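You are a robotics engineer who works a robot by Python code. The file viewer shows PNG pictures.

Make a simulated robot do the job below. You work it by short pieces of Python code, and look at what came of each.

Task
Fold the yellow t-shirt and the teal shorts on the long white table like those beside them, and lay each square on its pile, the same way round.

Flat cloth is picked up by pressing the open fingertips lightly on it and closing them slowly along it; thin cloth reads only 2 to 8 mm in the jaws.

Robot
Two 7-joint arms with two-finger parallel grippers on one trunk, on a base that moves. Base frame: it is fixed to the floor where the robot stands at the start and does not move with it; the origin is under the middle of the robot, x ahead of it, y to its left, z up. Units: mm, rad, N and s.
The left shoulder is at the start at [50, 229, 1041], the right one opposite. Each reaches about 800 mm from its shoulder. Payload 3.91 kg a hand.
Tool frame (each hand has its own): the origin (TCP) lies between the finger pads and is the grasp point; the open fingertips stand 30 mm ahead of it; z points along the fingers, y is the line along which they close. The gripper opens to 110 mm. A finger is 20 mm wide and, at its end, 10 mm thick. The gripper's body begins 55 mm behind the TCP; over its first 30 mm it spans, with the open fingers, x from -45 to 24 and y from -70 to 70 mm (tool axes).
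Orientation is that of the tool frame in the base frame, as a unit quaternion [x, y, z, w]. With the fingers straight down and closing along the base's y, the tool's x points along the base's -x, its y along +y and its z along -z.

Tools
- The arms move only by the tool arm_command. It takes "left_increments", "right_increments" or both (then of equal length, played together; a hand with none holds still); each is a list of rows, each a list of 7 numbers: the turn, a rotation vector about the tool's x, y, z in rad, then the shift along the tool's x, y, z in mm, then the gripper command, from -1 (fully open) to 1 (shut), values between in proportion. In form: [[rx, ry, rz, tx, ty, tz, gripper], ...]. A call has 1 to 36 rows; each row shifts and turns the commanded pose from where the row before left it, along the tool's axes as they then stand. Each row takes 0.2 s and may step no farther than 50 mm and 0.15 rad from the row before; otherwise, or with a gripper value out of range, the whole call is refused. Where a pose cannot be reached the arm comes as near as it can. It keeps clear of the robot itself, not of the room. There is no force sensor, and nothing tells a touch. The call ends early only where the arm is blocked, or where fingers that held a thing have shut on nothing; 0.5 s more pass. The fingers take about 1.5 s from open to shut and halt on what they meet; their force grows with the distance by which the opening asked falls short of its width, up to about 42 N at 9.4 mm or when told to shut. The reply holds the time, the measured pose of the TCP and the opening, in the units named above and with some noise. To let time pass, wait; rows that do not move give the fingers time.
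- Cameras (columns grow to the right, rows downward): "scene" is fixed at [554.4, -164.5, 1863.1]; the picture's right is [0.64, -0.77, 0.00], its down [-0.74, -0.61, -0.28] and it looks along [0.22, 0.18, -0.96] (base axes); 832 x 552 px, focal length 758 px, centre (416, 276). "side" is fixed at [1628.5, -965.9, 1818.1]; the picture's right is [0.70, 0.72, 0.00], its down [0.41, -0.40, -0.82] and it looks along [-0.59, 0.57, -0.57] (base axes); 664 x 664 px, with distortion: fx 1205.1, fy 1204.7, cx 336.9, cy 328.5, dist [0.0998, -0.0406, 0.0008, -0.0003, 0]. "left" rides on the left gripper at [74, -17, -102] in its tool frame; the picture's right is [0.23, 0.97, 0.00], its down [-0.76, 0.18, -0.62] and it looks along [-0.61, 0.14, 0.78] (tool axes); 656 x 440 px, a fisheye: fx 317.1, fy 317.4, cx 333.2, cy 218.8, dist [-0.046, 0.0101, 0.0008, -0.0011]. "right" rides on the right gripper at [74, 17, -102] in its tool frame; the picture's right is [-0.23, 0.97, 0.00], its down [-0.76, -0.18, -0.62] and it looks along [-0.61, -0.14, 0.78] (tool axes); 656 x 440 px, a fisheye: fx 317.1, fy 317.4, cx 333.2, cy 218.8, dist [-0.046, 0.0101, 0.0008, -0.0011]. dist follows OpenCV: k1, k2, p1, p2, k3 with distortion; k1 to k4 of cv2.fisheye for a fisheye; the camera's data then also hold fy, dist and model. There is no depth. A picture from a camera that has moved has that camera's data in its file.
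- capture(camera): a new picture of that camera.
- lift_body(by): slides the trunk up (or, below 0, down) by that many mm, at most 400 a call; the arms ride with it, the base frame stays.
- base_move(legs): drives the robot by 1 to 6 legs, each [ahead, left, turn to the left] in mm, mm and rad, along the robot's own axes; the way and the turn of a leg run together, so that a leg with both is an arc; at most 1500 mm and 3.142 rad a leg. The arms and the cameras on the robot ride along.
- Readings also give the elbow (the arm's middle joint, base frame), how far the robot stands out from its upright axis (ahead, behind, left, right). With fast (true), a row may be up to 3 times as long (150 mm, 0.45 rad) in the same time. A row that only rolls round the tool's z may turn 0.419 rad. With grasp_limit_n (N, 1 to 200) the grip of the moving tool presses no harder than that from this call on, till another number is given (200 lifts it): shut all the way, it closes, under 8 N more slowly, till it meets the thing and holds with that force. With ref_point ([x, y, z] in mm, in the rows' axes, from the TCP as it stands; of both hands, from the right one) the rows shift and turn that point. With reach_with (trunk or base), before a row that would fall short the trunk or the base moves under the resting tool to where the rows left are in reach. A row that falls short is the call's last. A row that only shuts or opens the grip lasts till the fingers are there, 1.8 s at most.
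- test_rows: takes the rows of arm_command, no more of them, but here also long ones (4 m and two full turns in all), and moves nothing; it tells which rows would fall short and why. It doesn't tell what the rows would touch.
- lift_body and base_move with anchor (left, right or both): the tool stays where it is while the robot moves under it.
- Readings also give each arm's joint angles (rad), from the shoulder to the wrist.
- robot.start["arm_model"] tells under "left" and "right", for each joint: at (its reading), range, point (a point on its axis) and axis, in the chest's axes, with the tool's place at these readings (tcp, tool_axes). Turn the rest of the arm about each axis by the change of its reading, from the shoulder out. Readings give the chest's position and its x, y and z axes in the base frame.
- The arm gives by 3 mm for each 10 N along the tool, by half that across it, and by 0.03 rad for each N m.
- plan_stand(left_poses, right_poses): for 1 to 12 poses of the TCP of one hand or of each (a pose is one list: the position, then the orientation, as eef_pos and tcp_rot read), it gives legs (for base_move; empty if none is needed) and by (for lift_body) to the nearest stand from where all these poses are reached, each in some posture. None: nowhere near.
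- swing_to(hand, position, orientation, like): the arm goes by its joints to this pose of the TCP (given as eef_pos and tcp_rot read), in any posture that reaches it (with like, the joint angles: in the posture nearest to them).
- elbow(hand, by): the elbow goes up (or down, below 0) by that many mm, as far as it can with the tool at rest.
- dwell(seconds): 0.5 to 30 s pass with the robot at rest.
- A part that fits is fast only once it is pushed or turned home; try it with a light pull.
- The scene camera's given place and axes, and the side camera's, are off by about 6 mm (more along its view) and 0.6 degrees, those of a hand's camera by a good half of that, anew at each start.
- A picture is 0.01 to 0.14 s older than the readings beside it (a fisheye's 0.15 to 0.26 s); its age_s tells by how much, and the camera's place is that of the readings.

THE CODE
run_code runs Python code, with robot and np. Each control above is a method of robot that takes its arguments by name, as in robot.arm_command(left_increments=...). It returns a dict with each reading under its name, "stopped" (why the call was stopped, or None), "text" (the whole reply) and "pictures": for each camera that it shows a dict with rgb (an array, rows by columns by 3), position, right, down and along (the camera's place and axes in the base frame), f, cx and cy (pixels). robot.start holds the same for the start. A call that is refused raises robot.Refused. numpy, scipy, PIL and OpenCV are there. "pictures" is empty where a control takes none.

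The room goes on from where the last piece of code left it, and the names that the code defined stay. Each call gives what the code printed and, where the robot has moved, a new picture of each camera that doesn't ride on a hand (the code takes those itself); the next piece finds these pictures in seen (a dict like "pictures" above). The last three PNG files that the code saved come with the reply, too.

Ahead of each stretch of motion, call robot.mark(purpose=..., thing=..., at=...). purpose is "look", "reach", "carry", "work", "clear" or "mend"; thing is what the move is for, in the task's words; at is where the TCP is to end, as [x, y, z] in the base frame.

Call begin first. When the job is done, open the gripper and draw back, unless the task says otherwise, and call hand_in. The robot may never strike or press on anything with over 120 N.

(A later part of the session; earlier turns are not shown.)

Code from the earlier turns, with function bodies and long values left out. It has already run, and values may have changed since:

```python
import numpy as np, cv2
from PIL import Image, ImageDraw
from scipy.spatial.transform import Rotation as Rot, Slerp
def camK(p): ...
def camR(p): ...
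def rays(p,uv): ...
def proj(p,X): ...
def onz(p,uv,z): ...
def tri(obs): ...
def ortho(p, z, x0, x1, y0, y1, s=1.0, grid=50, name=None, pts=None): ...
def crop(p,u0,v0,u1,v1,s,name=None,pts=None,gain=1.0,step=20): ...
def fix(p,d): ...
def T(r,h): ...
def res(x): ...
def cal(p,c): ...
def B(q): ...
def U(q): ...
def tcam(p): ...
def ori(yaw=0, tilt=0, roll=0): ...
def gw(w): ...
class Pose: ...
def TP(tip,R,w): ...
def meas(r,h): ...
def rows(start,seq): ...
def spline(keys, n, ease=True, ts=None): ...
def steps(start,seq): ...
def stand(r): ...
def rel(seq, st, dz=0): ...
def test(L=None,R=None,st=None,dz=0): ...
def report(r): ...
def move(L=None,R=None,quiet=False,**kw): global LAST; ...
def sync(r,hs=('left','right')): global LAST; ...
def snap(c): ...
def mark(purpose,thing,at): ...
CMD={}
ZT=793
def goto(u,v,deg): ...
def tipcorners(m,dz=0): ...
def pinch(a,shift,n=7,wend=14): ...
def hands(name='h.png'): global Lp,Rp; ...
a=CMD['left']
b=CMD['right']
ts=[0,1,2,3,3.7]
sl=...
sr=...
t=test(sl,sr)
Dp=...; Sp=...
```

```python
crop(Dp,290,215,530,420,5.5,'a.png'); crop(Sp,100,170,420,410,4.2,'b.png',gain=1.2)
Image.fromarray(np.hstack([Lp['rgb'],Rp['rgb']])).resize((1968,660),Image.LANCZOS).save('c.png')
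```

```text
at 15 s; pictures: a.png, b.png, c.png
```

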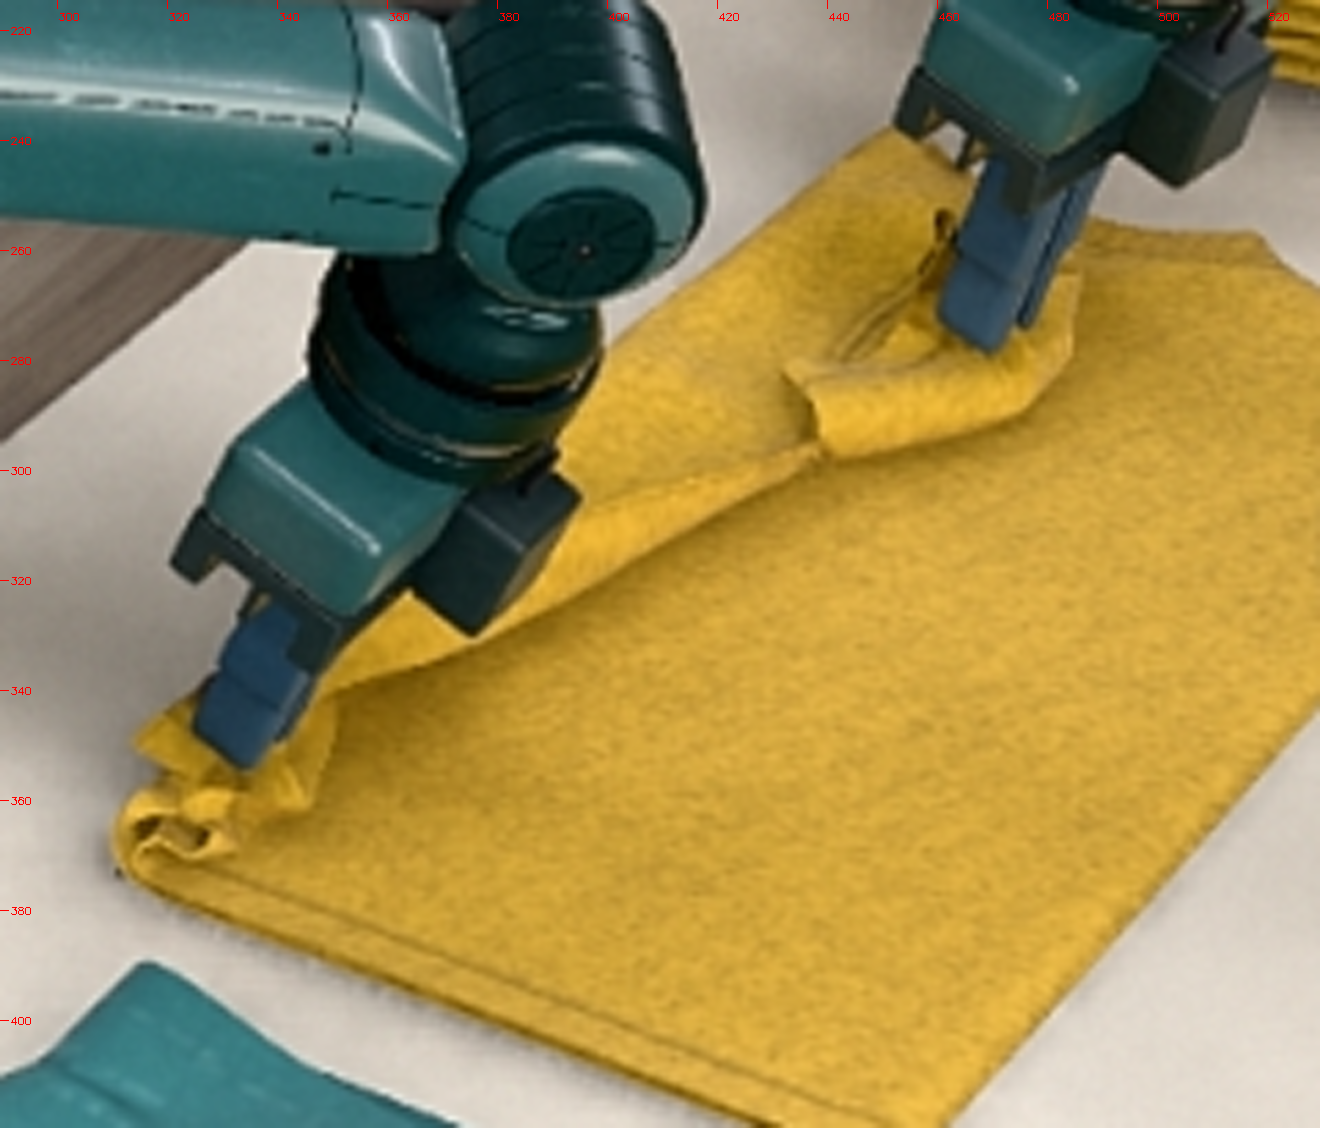

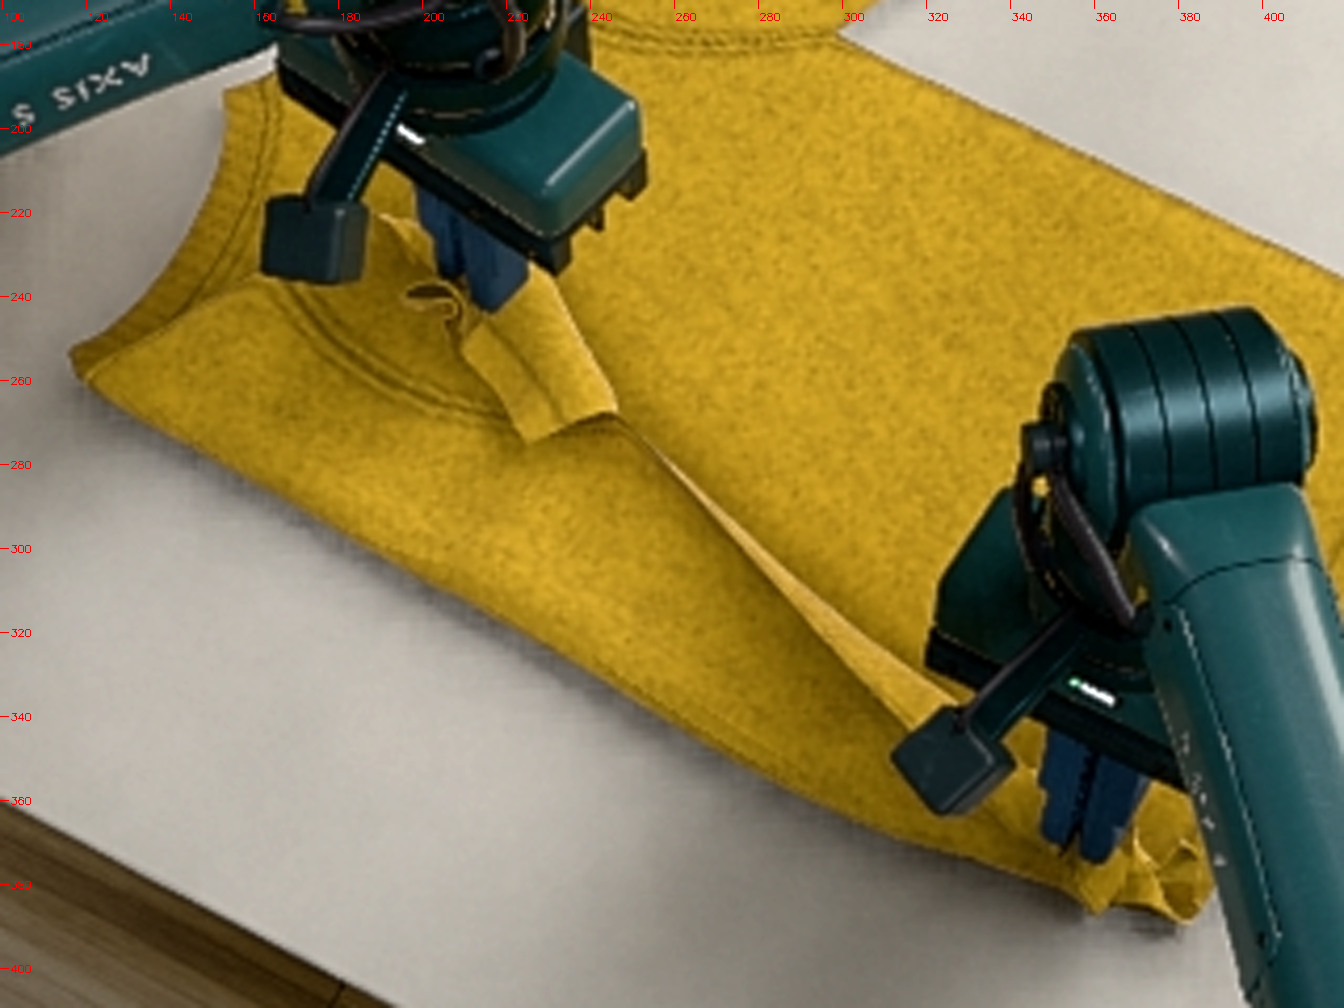

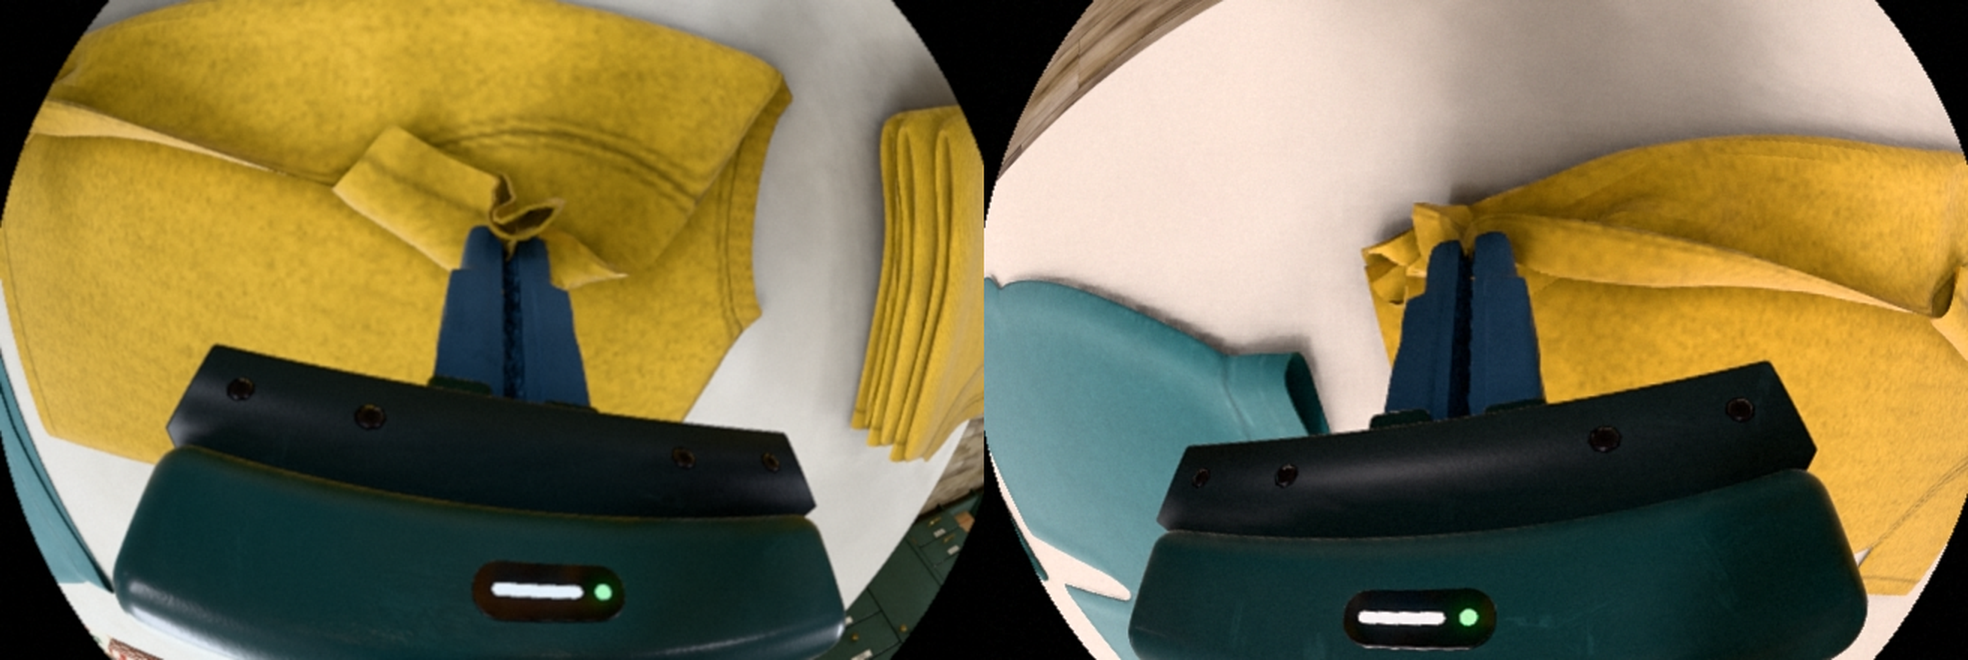

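```python
a=CMD['left']; b=CMD['right']
sl=spline([a,TP([662,128,ZT+36],ori(-10,-33),0)],6)
sr=spline([b,TP([593,-145,ZT+32],ori(0,-40),0)],6)
print(steps(a,sl),steps(b,sr)); t=test(sl,sr); print(t)
def views(u0=480,u1=960,v0=-230,v1=320,z=799,s=1.6):
    global Sp,Dp
    Sp=snap('scene'); Dp=snap('side')
    Image.fromarray(np.hstack([ortho(Sp,z,u0,u1,v0,v1,s,50),ortho(Dp,z,u0,u1,v0,v1,s,50)])).save('a.png')
if t.startswith('every'):
    mark('work','yellow t-shirt',sl[-1].p)
    r=move(sl,sr); hands(); views()
```

```text
(3.5, 0.062) (2.5, 0.058)
every row is in reach
t 16.9 stopped None stand [134.2   2.1  -0.3] chest z 1040.5
left tip [662.  128.  829.3] z-axis [-54.   9. -84.] y-axis [17. 99. -0.] w 3.1 | err [0.  0.  0.3] rot 0.003 | q [1.61, -0.09, -2.26, 0.28, -0.8, 2.01, -2.99] elb [ 490.5  184.  1041. ]
right tip [ 594.3 -144.7  826.1] z-axis [-64.  -0. -77.] y-axis [ -0. 100.   0.] w 2.9 | err [1.3 0.3 1.1] rot 0.005 | q [1.64, 0.28, -1.9, 0.94, -0.92, 1.93, -2.5] elb [ 484.3 -298.5 1054.2]
at 17 s; pictures: scene, side, h.png, a.png
```

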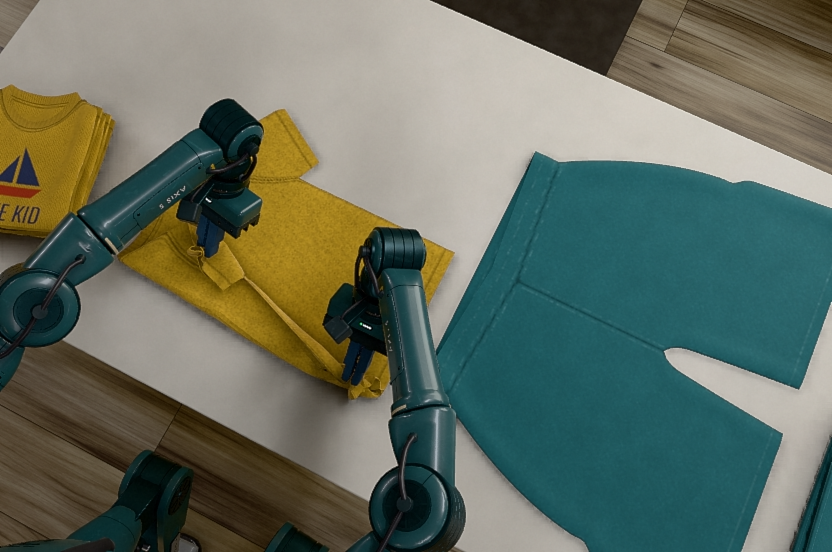

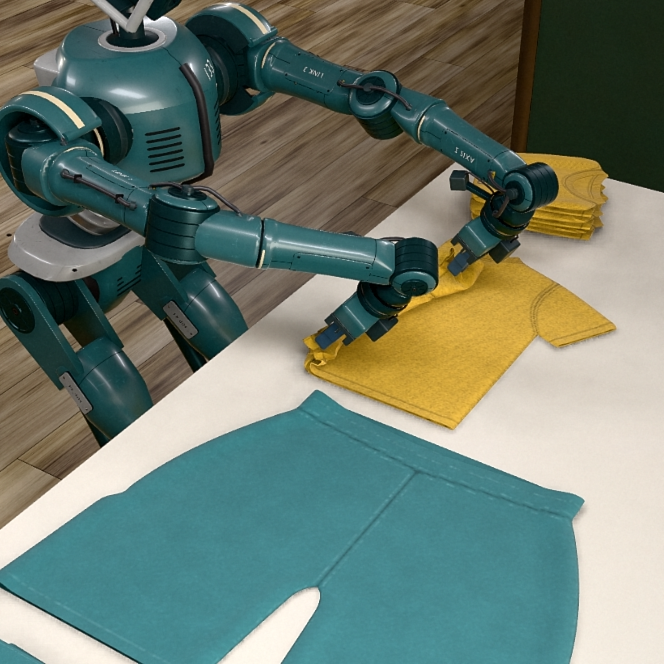

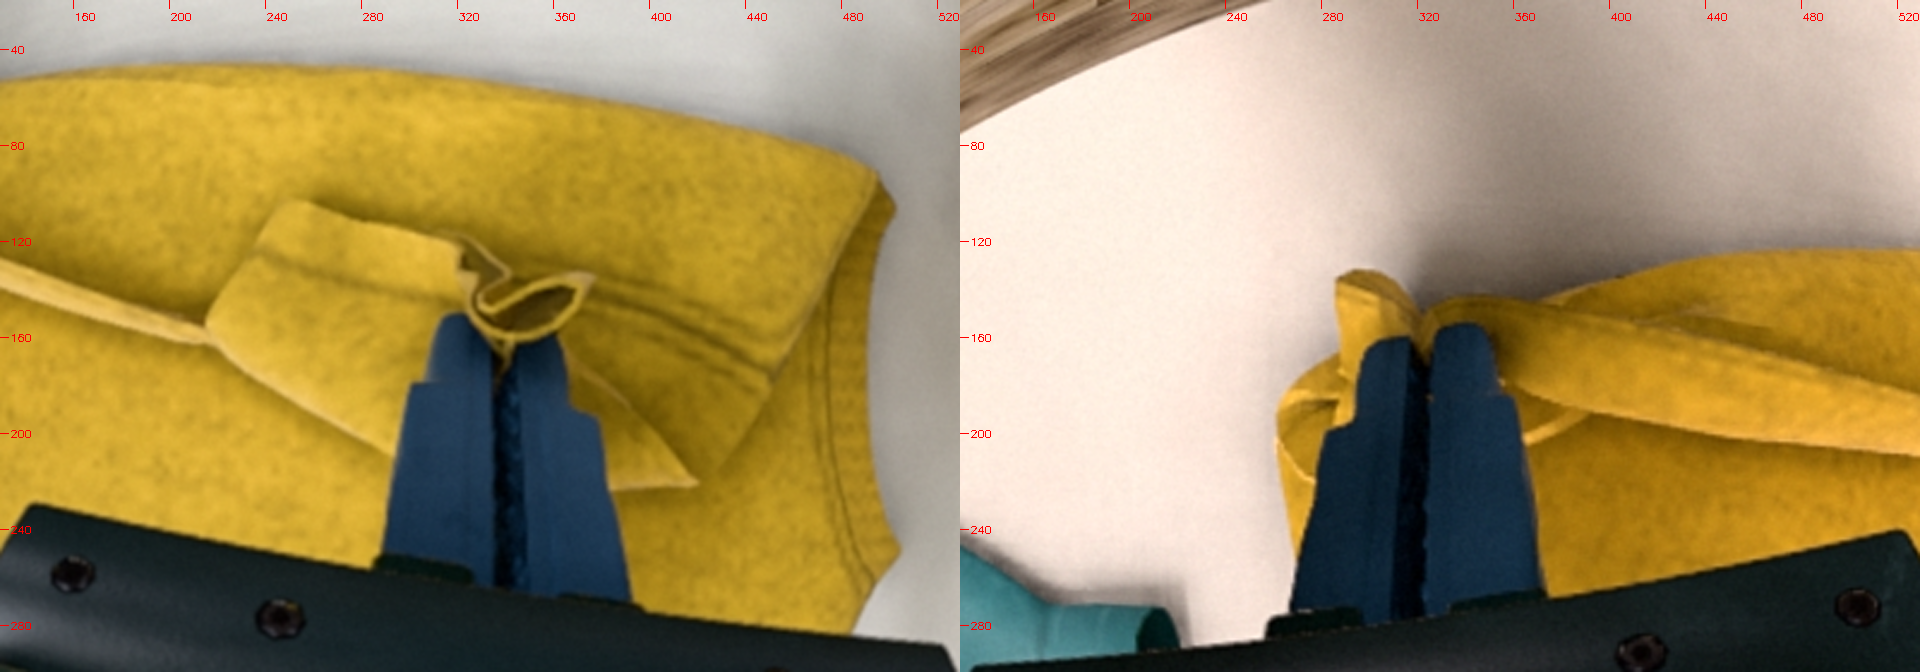

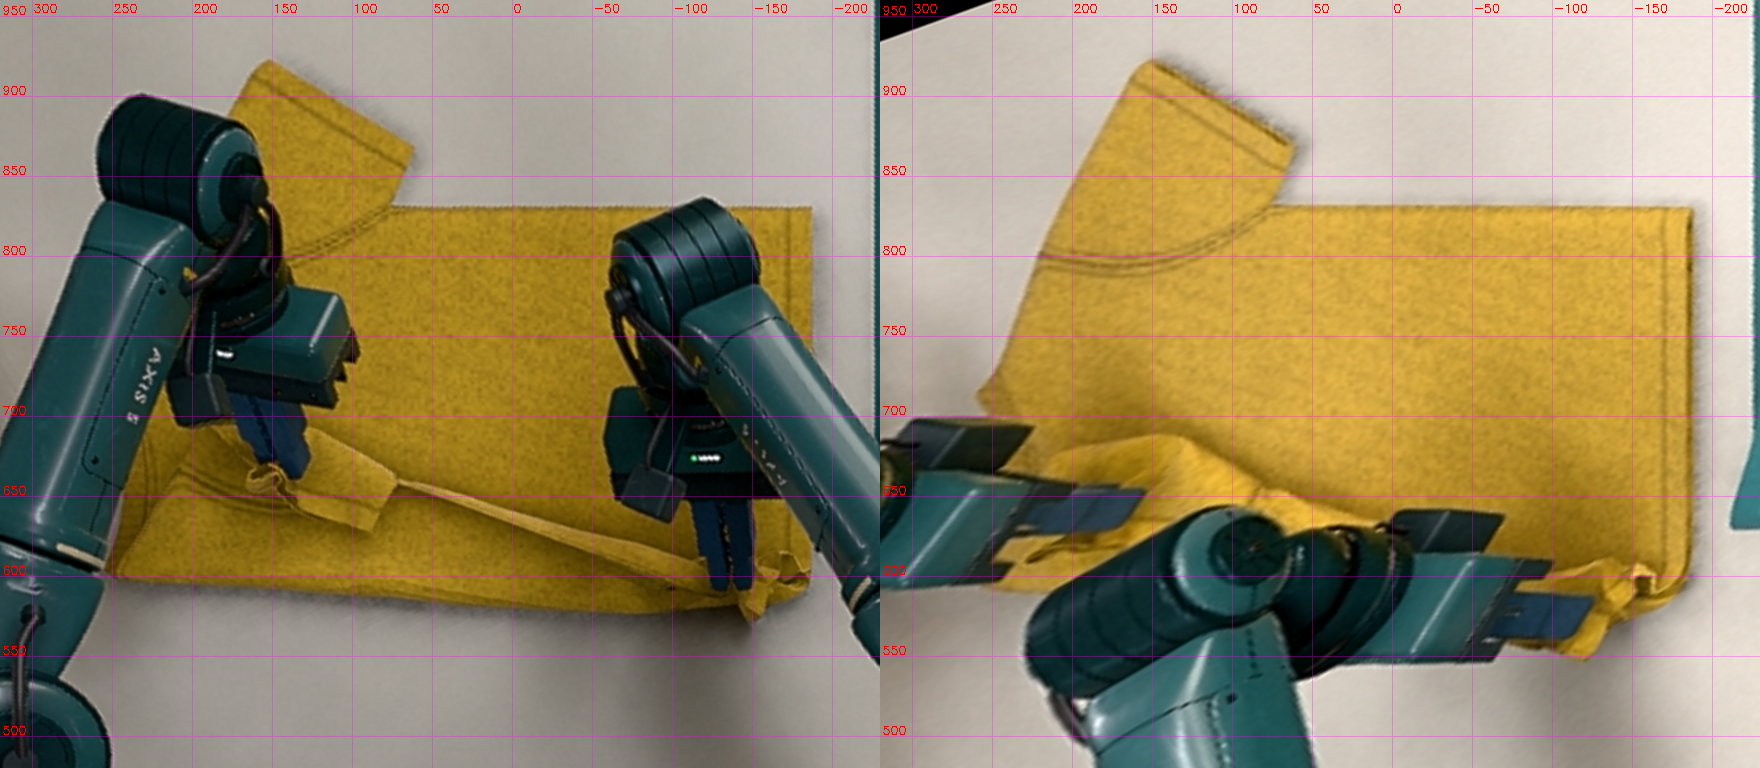

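```python
a=CMD['left']; b=CMD['right']
sl1=spline([a,TP([610,130,ZT+85],ori(-4,-20),0),TP([535,132,ZT+104],ori(2,-8),0)],8)
sr1=spline([b,TP([574,-144,ZT+46],ori(0,-28),0),TP([545,-143,ZT+46],ori(0,-14),0)],8)
sl2=spline([sl1[-1],TP([590,134,ZT+80],ori(-3,-22),0),TP([630,135,ZT+54],ori(-6,-30),0),TP([650,135,ZT+38],ori(-8,-34),0)],9)
sr2=spline([sr1[-1],TP([568,-141,ZT+42],ori(0,-28),0),TP([584,-140,ZT+35],ori(0,-37),0),TP([592,-140,ZT+30],ori(0,-41),0)],9,ts=[0,60,107,133])
sl=sl1+sl2; sr=sr1+sr2
print(steps(a,sl),steps(b,sr)); t=test(sl,sr); print(t)
if t.startswith('every'):
    mark('mend','yellow t-shirt',sl[-1].p)
    r=move(sl,sr); hands(); views()
```

```text
(24.2, 0.08) (9.8, 0.074)
every row is in reach
t 21.0 stopped None stand [134.2   2.1  -0.3] chest z 1040.7
left tip [650.2 135.7 830.9] z-axis [-55.   8. -83.] y-axis [14. 99. -0.] w 3.1 | err [ 0.2  0.7 -0.1] rot 0.005 | q [1.67, 0.04, -2.16, 0.54, -0.84, 1.94, -2.84] elb [ 494.   224.5 1060.9]
right tip [ 593.1 -140.2  823.7] z-axis [-66.  -0. -75.] y-axis [ -0. 100.  -0.] w 2.9 | err [ 1.1 -0.2  0.7] rot 0.004 | q [1.64, 0.26, -1.93, 0.92, -0.9, 1.93, -2.51] elb [ 486.  -291.5 1053.1]
at 21 s; pictures: scene, side, h.png, a.png
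```

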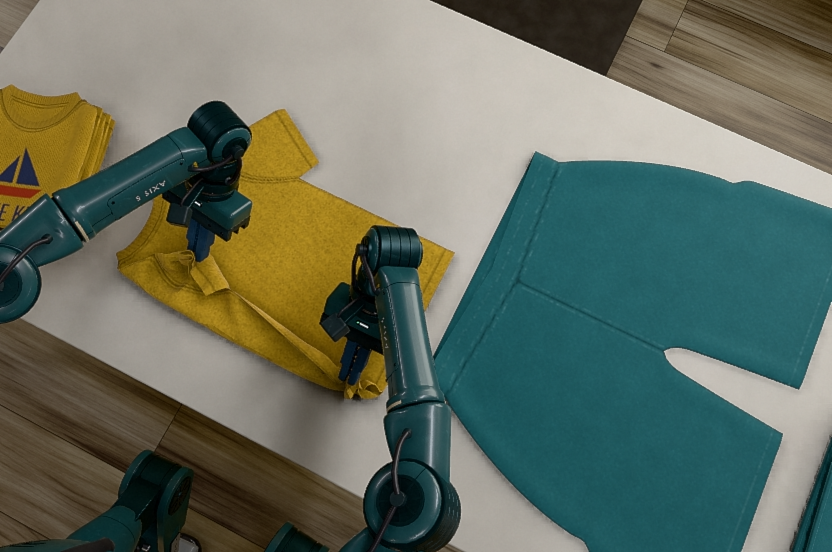

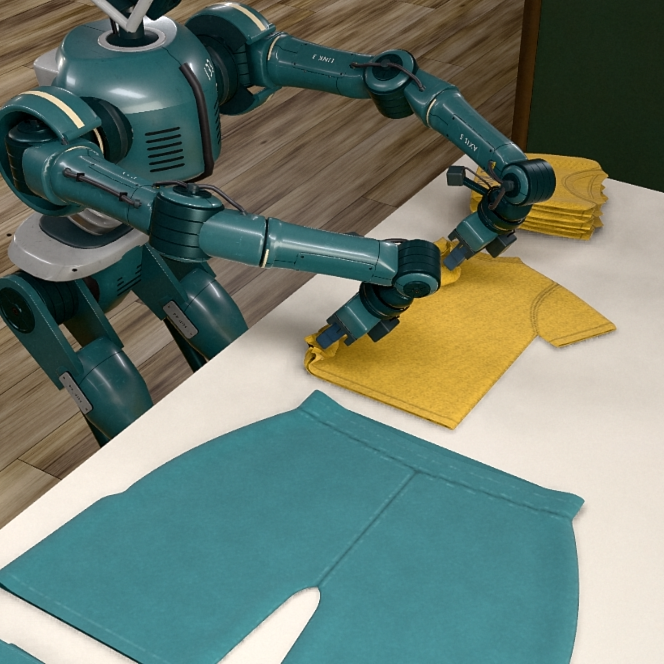

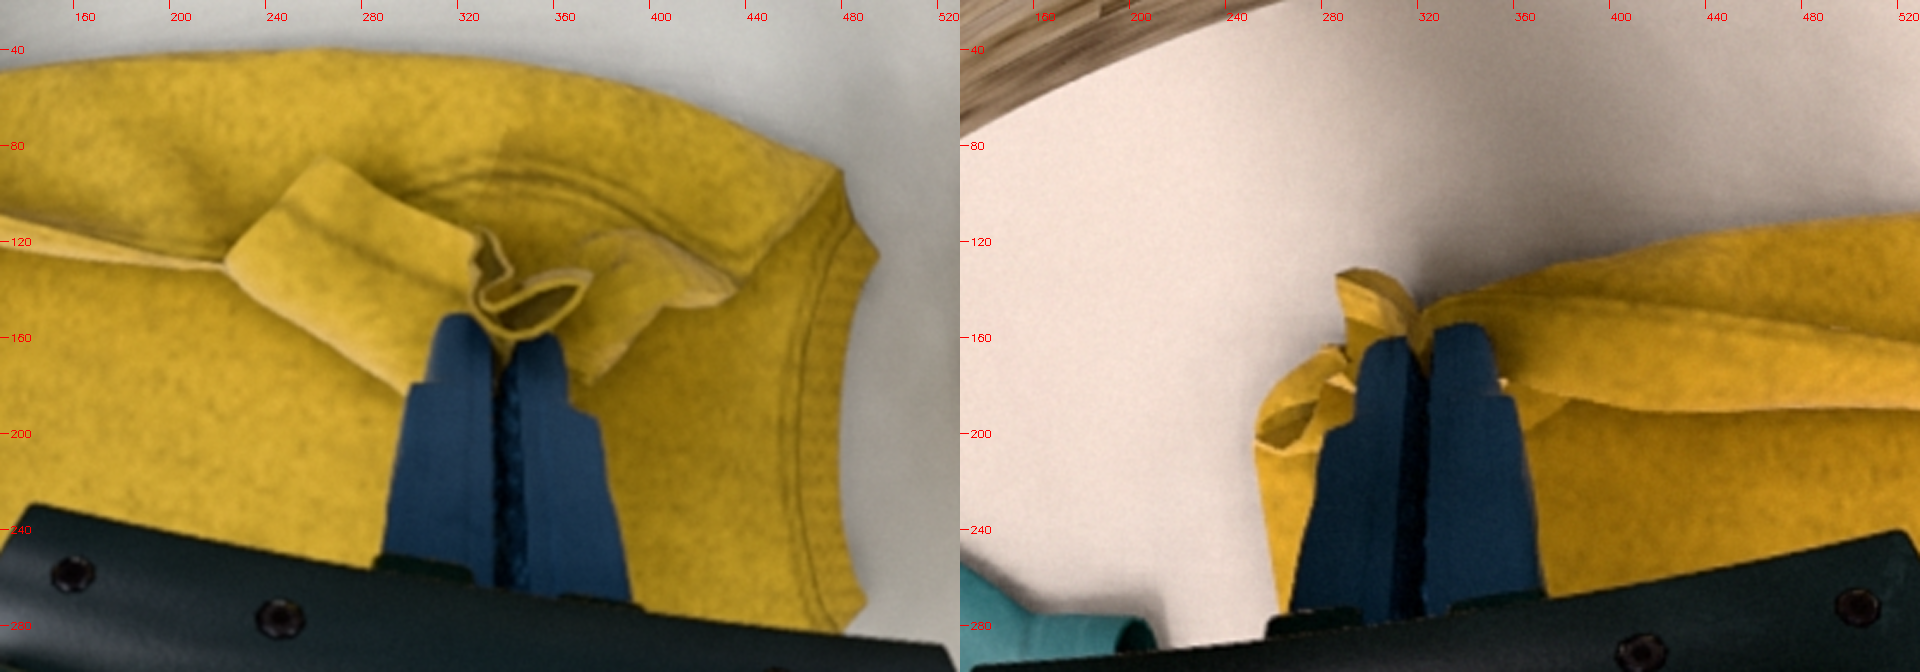

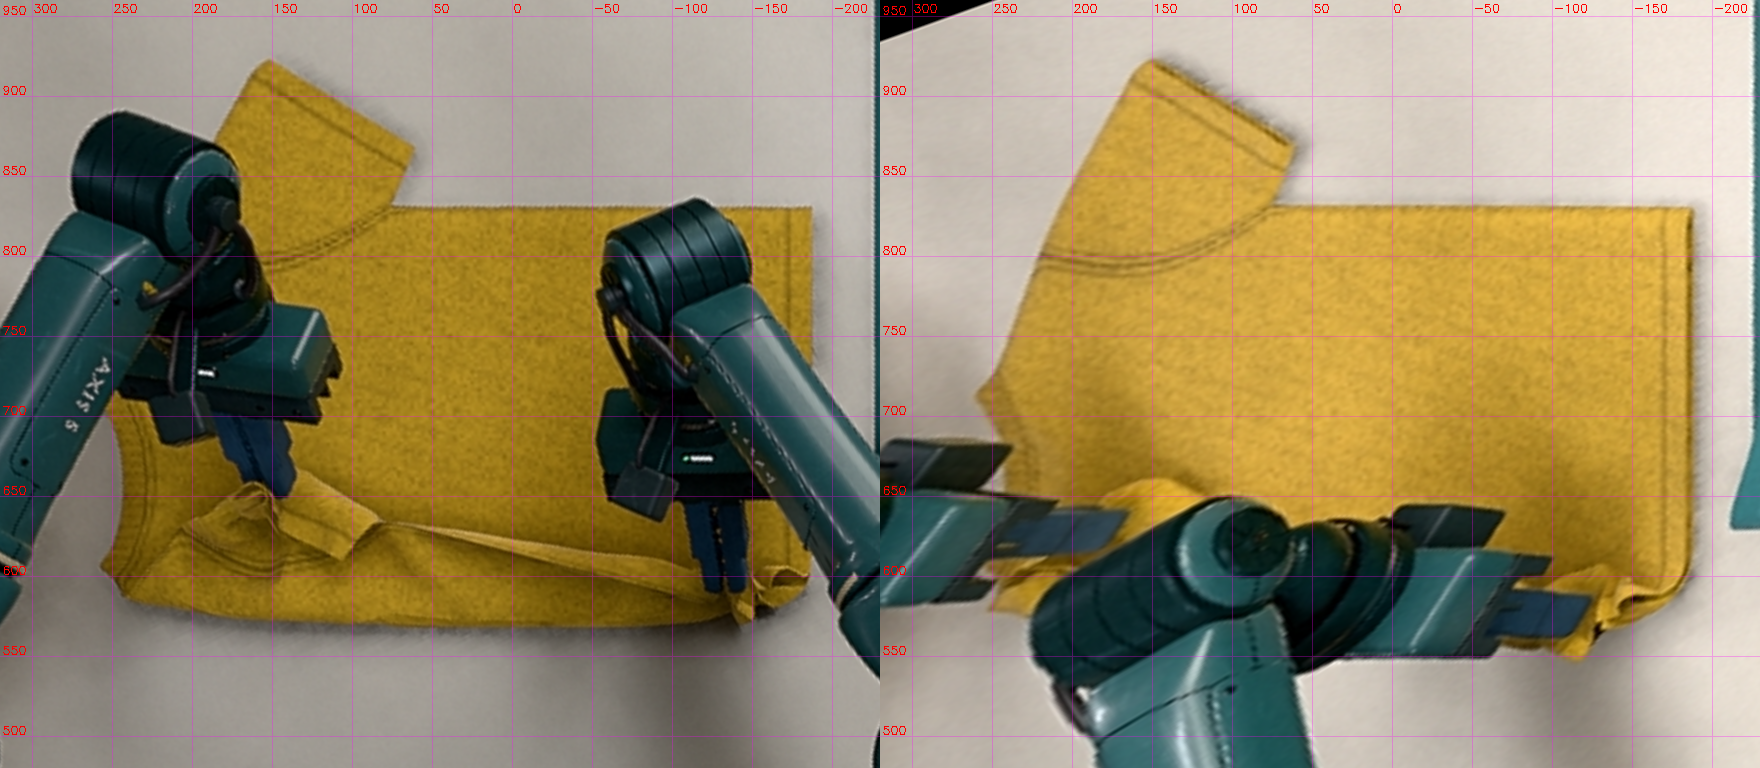

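```python
a=CMD['left']; b=CMD['right']
sl=spline([a,TP([666,135,ZT+32],ori(-8,-29),0)],3); sr=spline([b,TP([606,-142,ZT+27],ori(0,-39),0)],3)
print(test(sl,sr))
mark('work','yellow t-shirt',sl[-1].p); r=move(sl,sr,quiet=True)
a=CMD['left']; b=CMD['right']
ol=[Pose(a.p,a.R,24)]; orr=[Pose(b.p,b.R,24)]
sl=ol+spline([ol[0],TP([695,135,ZT+42],ori(-6,-16),32),TP([720,135,ZT+95],ori(-4,-4),42)],7)
sr=orr+spline([orr[0],TP([635,-142,ZT+38],ori(0,-28),32),TP([665,-142,ZT+95],ori(0,-10),42)],7)
print(steps(a,sl),steps(b,sr)); t=test(sl,sr); print(t)
if t.startswith('every'):
    mark('clear','yellow t-shirt',sl[-1].p)
    r=move(sl,sr); hands(); views()
```

```text
every row is in reach
(19.3, 0.08) (17.8, 0.092)
every row is in reach
t 25.0 stopped None stand [132.4  -0.5  -0.5] chest z 1040.0
left tip [720.7 135.3 888.1] z-axis [  -7.    1. -100.] y-axis [  7. 100.   0.] w 41.6 | err [0.7 0.3 0.1] rot 0.004 | q [1.92, 0.22, -2.12, 0.92, -0.98, 1.5, -2.65] elb [ 475.4  280.1 1135.8]
right tip [ 666.8 -141.7  888.6] z-axis [-17.  -0. -99.] y-axis [ -0. 100.  -0.] w 42.4 | err [1.8 0.3 0.6] rot 0.003 | q [1.88, 0.37, -1.92, 1.15, -1.1, 1.62, -2.43] elb [ 465.  -323.7 1124. ]
at 25 s; pictures: scene, side, h.png, a.png
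```

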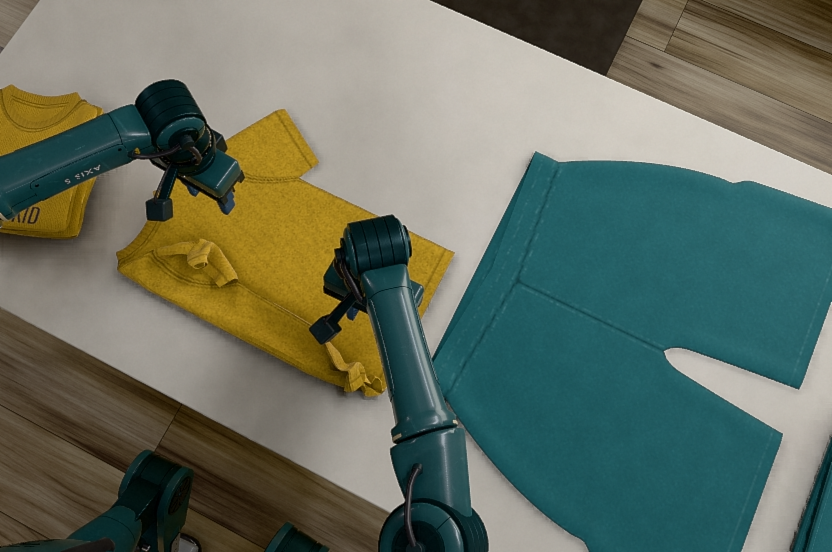

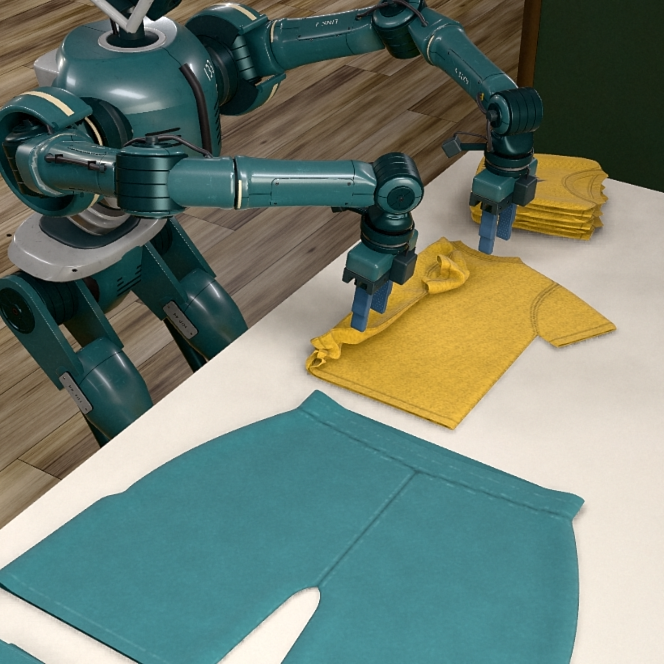

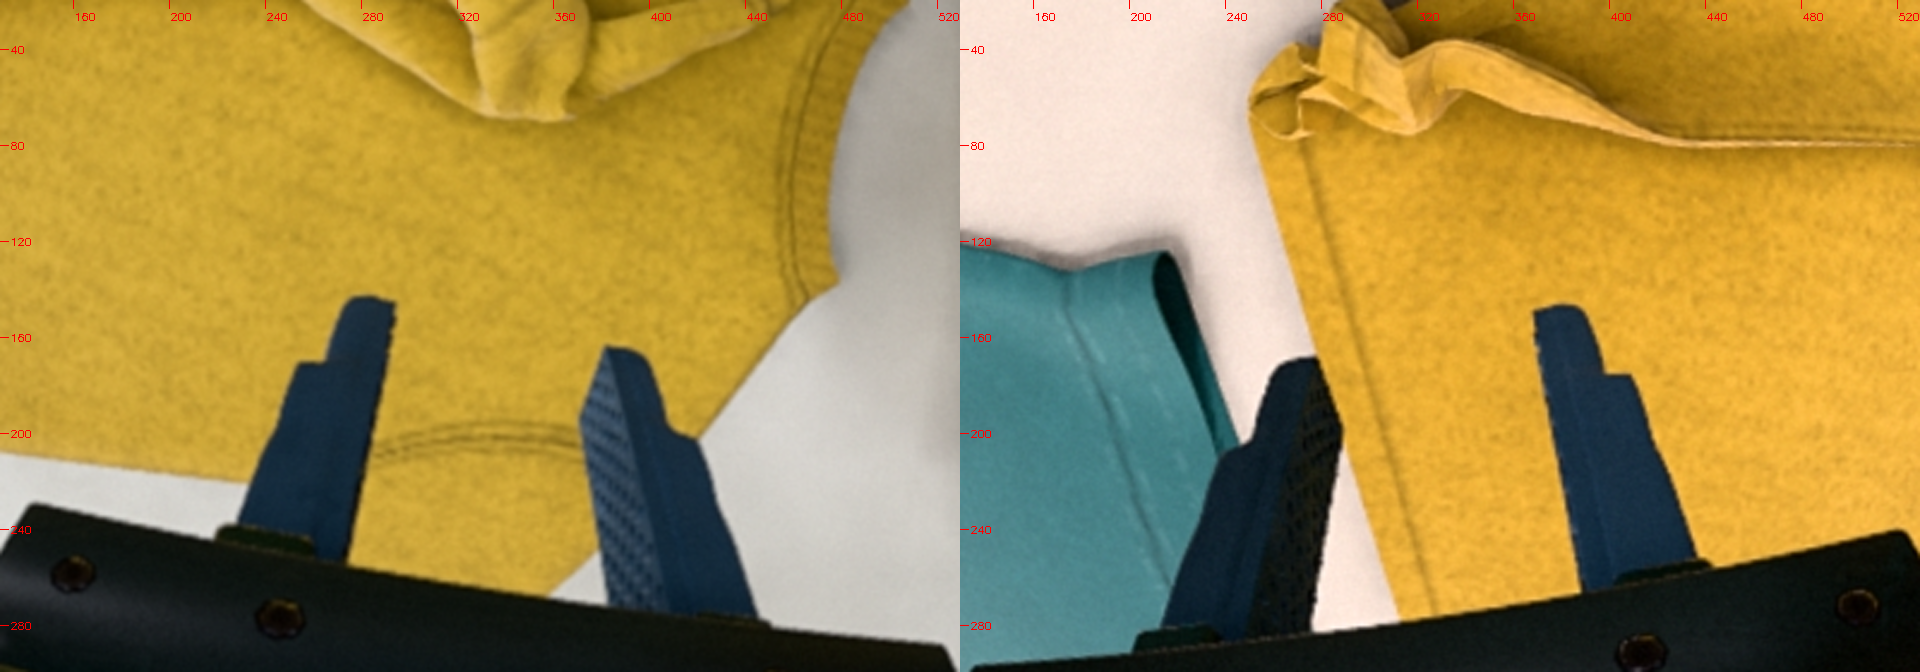

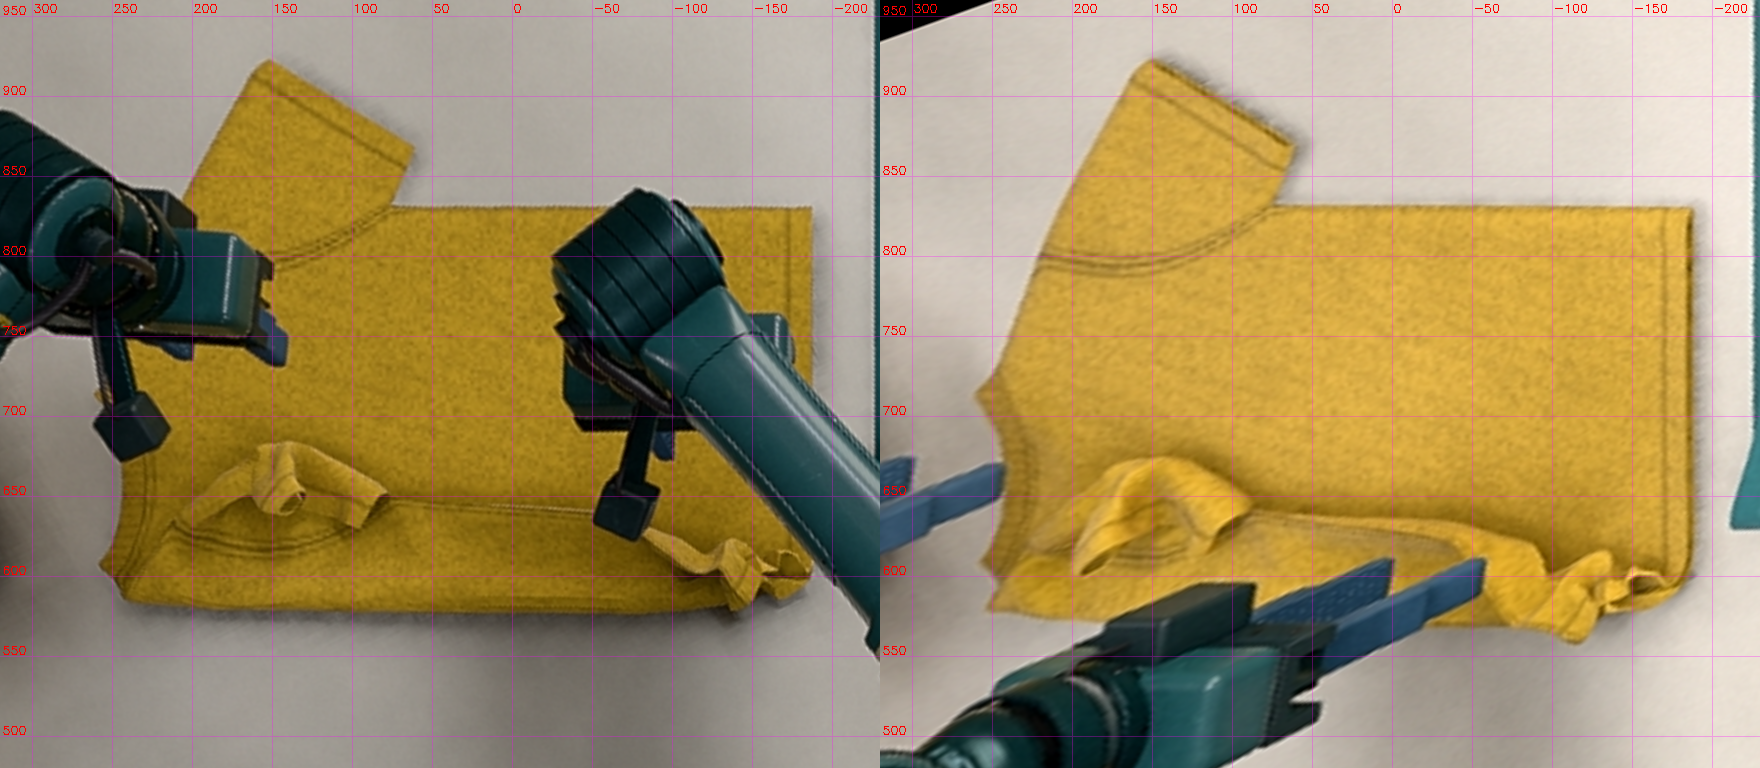

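```python
Image.fromarray(np.hstack([crop(Dp,400,225,490,305,10),crop(Dp,295,305,385,385,10)])).save('a.png')
Image.fromarray(np.hstack([crop(Sp,140,220,250,310,8,gain=1.2),crop(Sp,300,320,410,410,8,gain=1.2)])).save('b.png')
Image.fromarray(np.hstack([crop(Lp,210,0,490,130,3.4),crop(Rp,220,0,500,130,3.4)])).save('c.png')
```

```text
at 25 s; pictures: a.png, b.png, c.png
```

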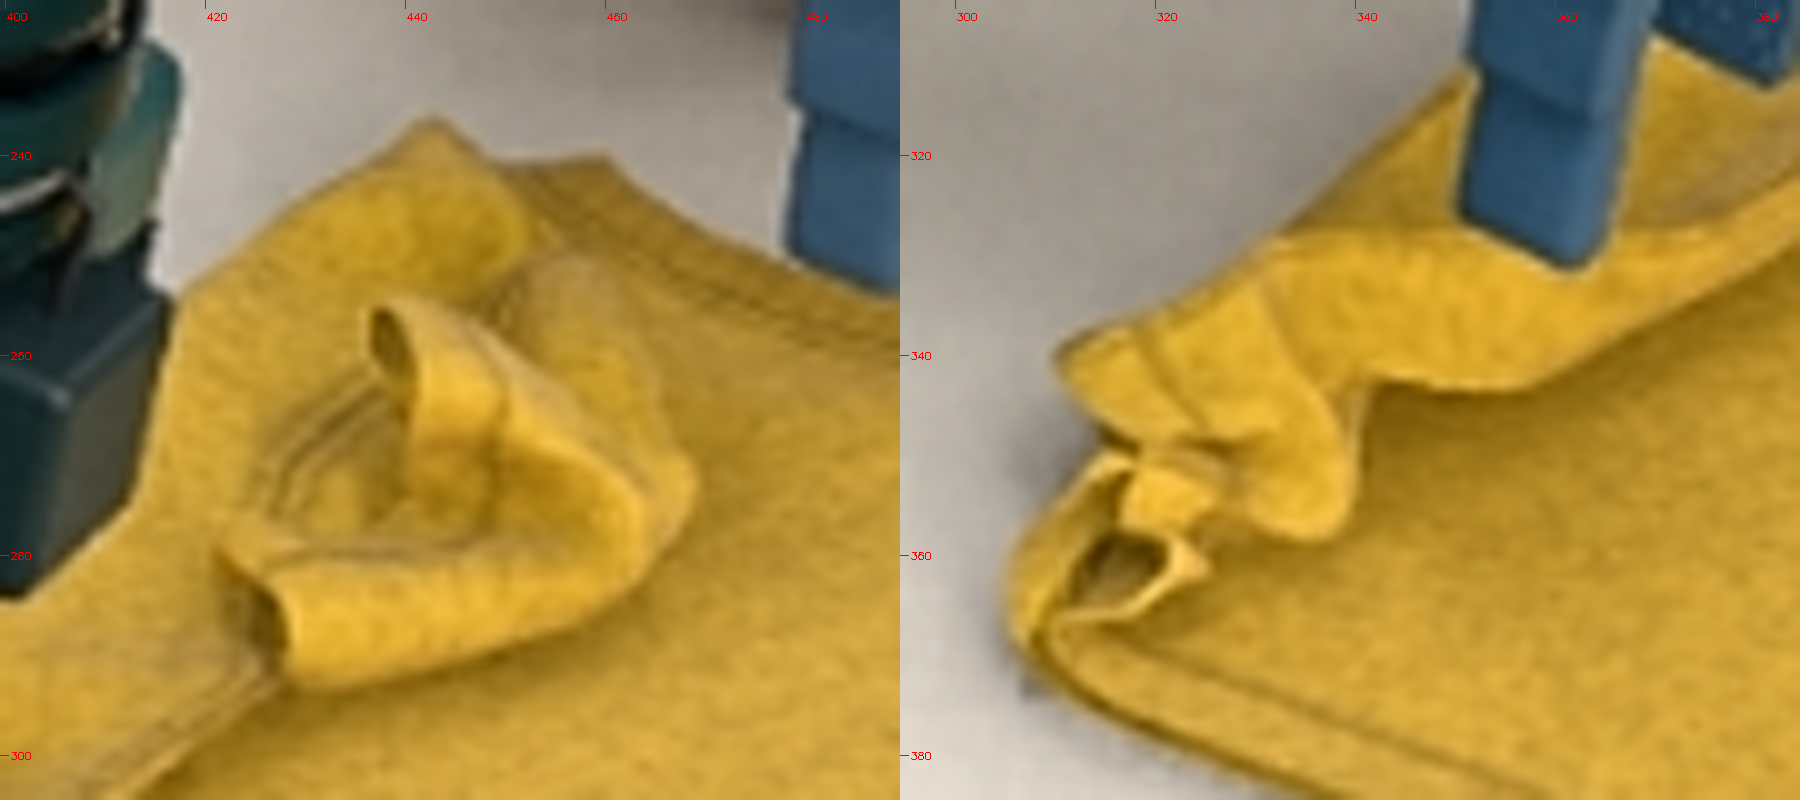

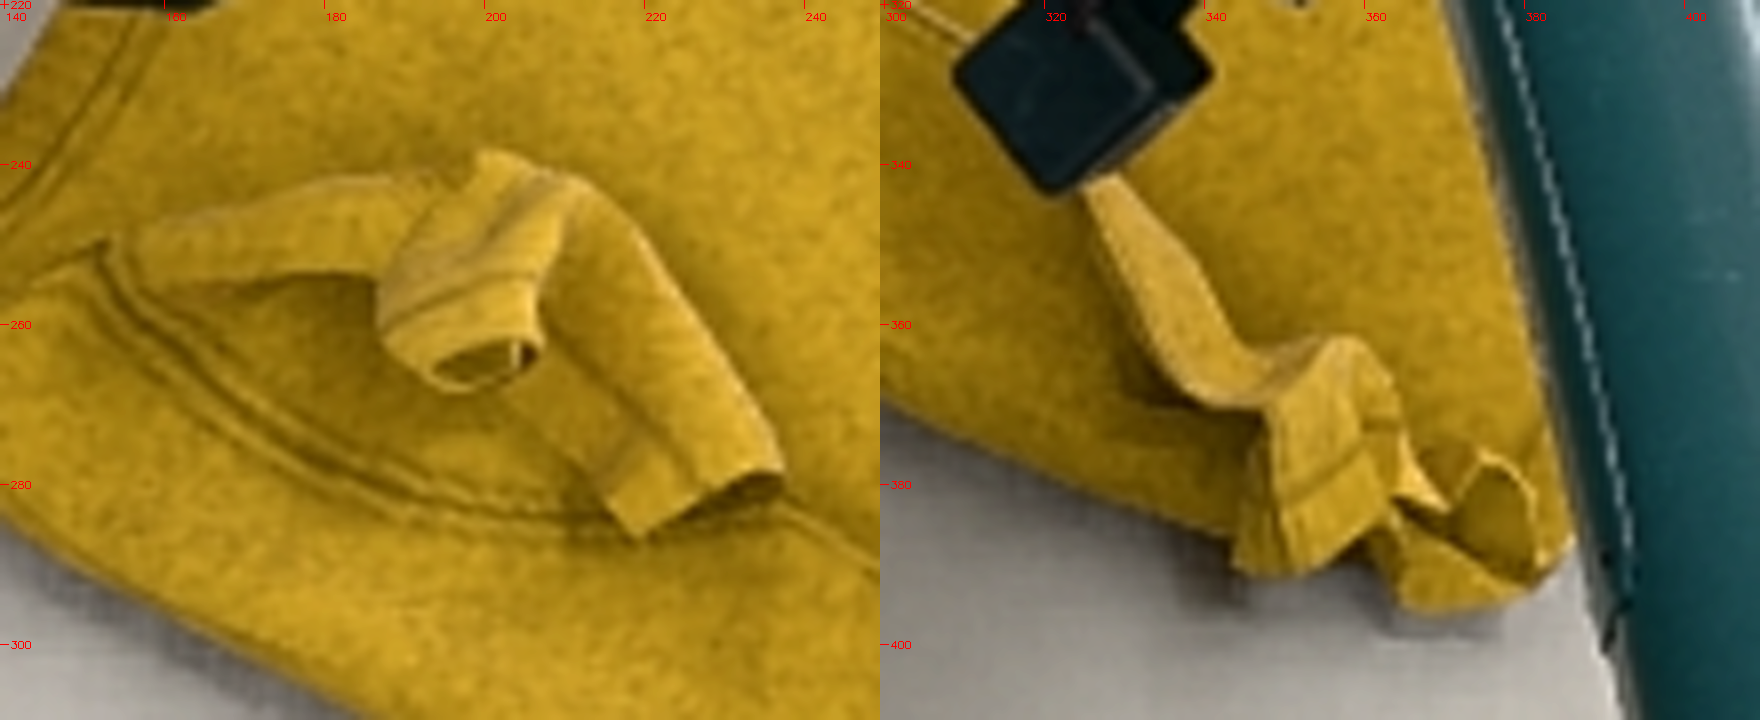

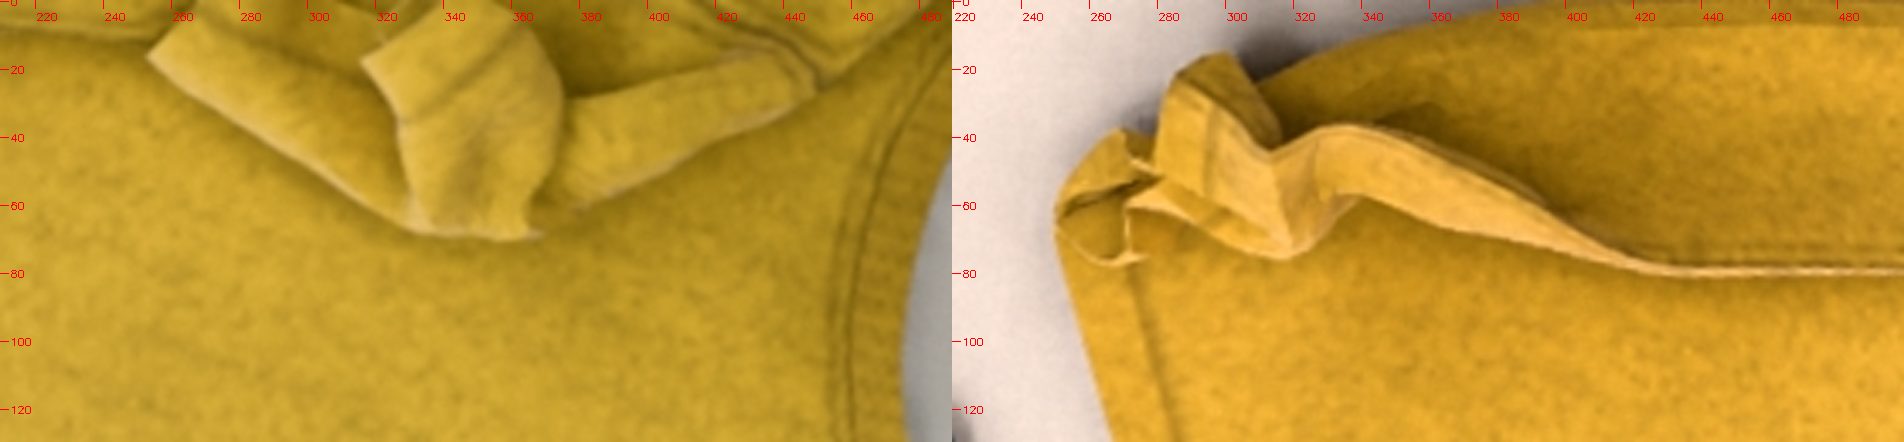

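```python
def spreadpose(a,ddeg,w,yaw,phi=4,tilt=0):
    # a: the pinning fingertip's middle; the other finger lies in direction ddeg and a little higher
    d=np.array([np.cos(np.radians(ddeg)),np.sin(np.radians(ddeg)),0]); ax=np.cross(d,[0,0,1])
    Rr=Rot.from_rotvec(ax*np.radians(phi))
    return TP(np.array(a,float)+Rr.apply(d)*(w/2+5),Rr*ori(yaw,tilt),w)
aL=np.array([597,140,799.5]); aR=np.array([590,-78,799.5])
up=np.array([0,0,1.])
l0=spreadpose(aL,-15,0,75); r0=spreadpose(aR,-52,0,38)
a=CMD['left']; b=CMD['right']
sl=spline([a,spreadpose(aL+[6,0,72],-15,0,66),spreadpose(aL+30*up,-15,0,75)],12,ts=[0,3,4.2]); sr=spline([b,spreadpose(aR+[4,0,66],-52,0,33),spreadpose(aR+30*up,-52,0,38)],12,ts=[0,3,4.2])
ws=np.linspace(0,108,10)[1:]
dl=spline([sl[-1],l0],4); dr=spline([sr[-1],r0],4)
fl=[spreadpose(aL,-15,w,75) for w in ws]; fr=[spreadpose(aR,-52,w,38) for w in ws]
print(steps(a,sl),steps(b,sr)); t=test(sl+dl+fl,sr+dr+fr); print(t)
if t.startswith('every'):
    mark('mend','yellow t-shirt',l0.p)
    r=move(sl,sr); hands(); views()
```

```text
(19.1, 0.182) (16.2, 0.091)
every row is in reach
Traceback (most recent call last):
  File "code24", line 17, in <module>
    r=move(sl,sr); hands(); views()
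Refused: row 4 steps farther than a row can; nothing moved
at 25 s; pictures: scene, side
```

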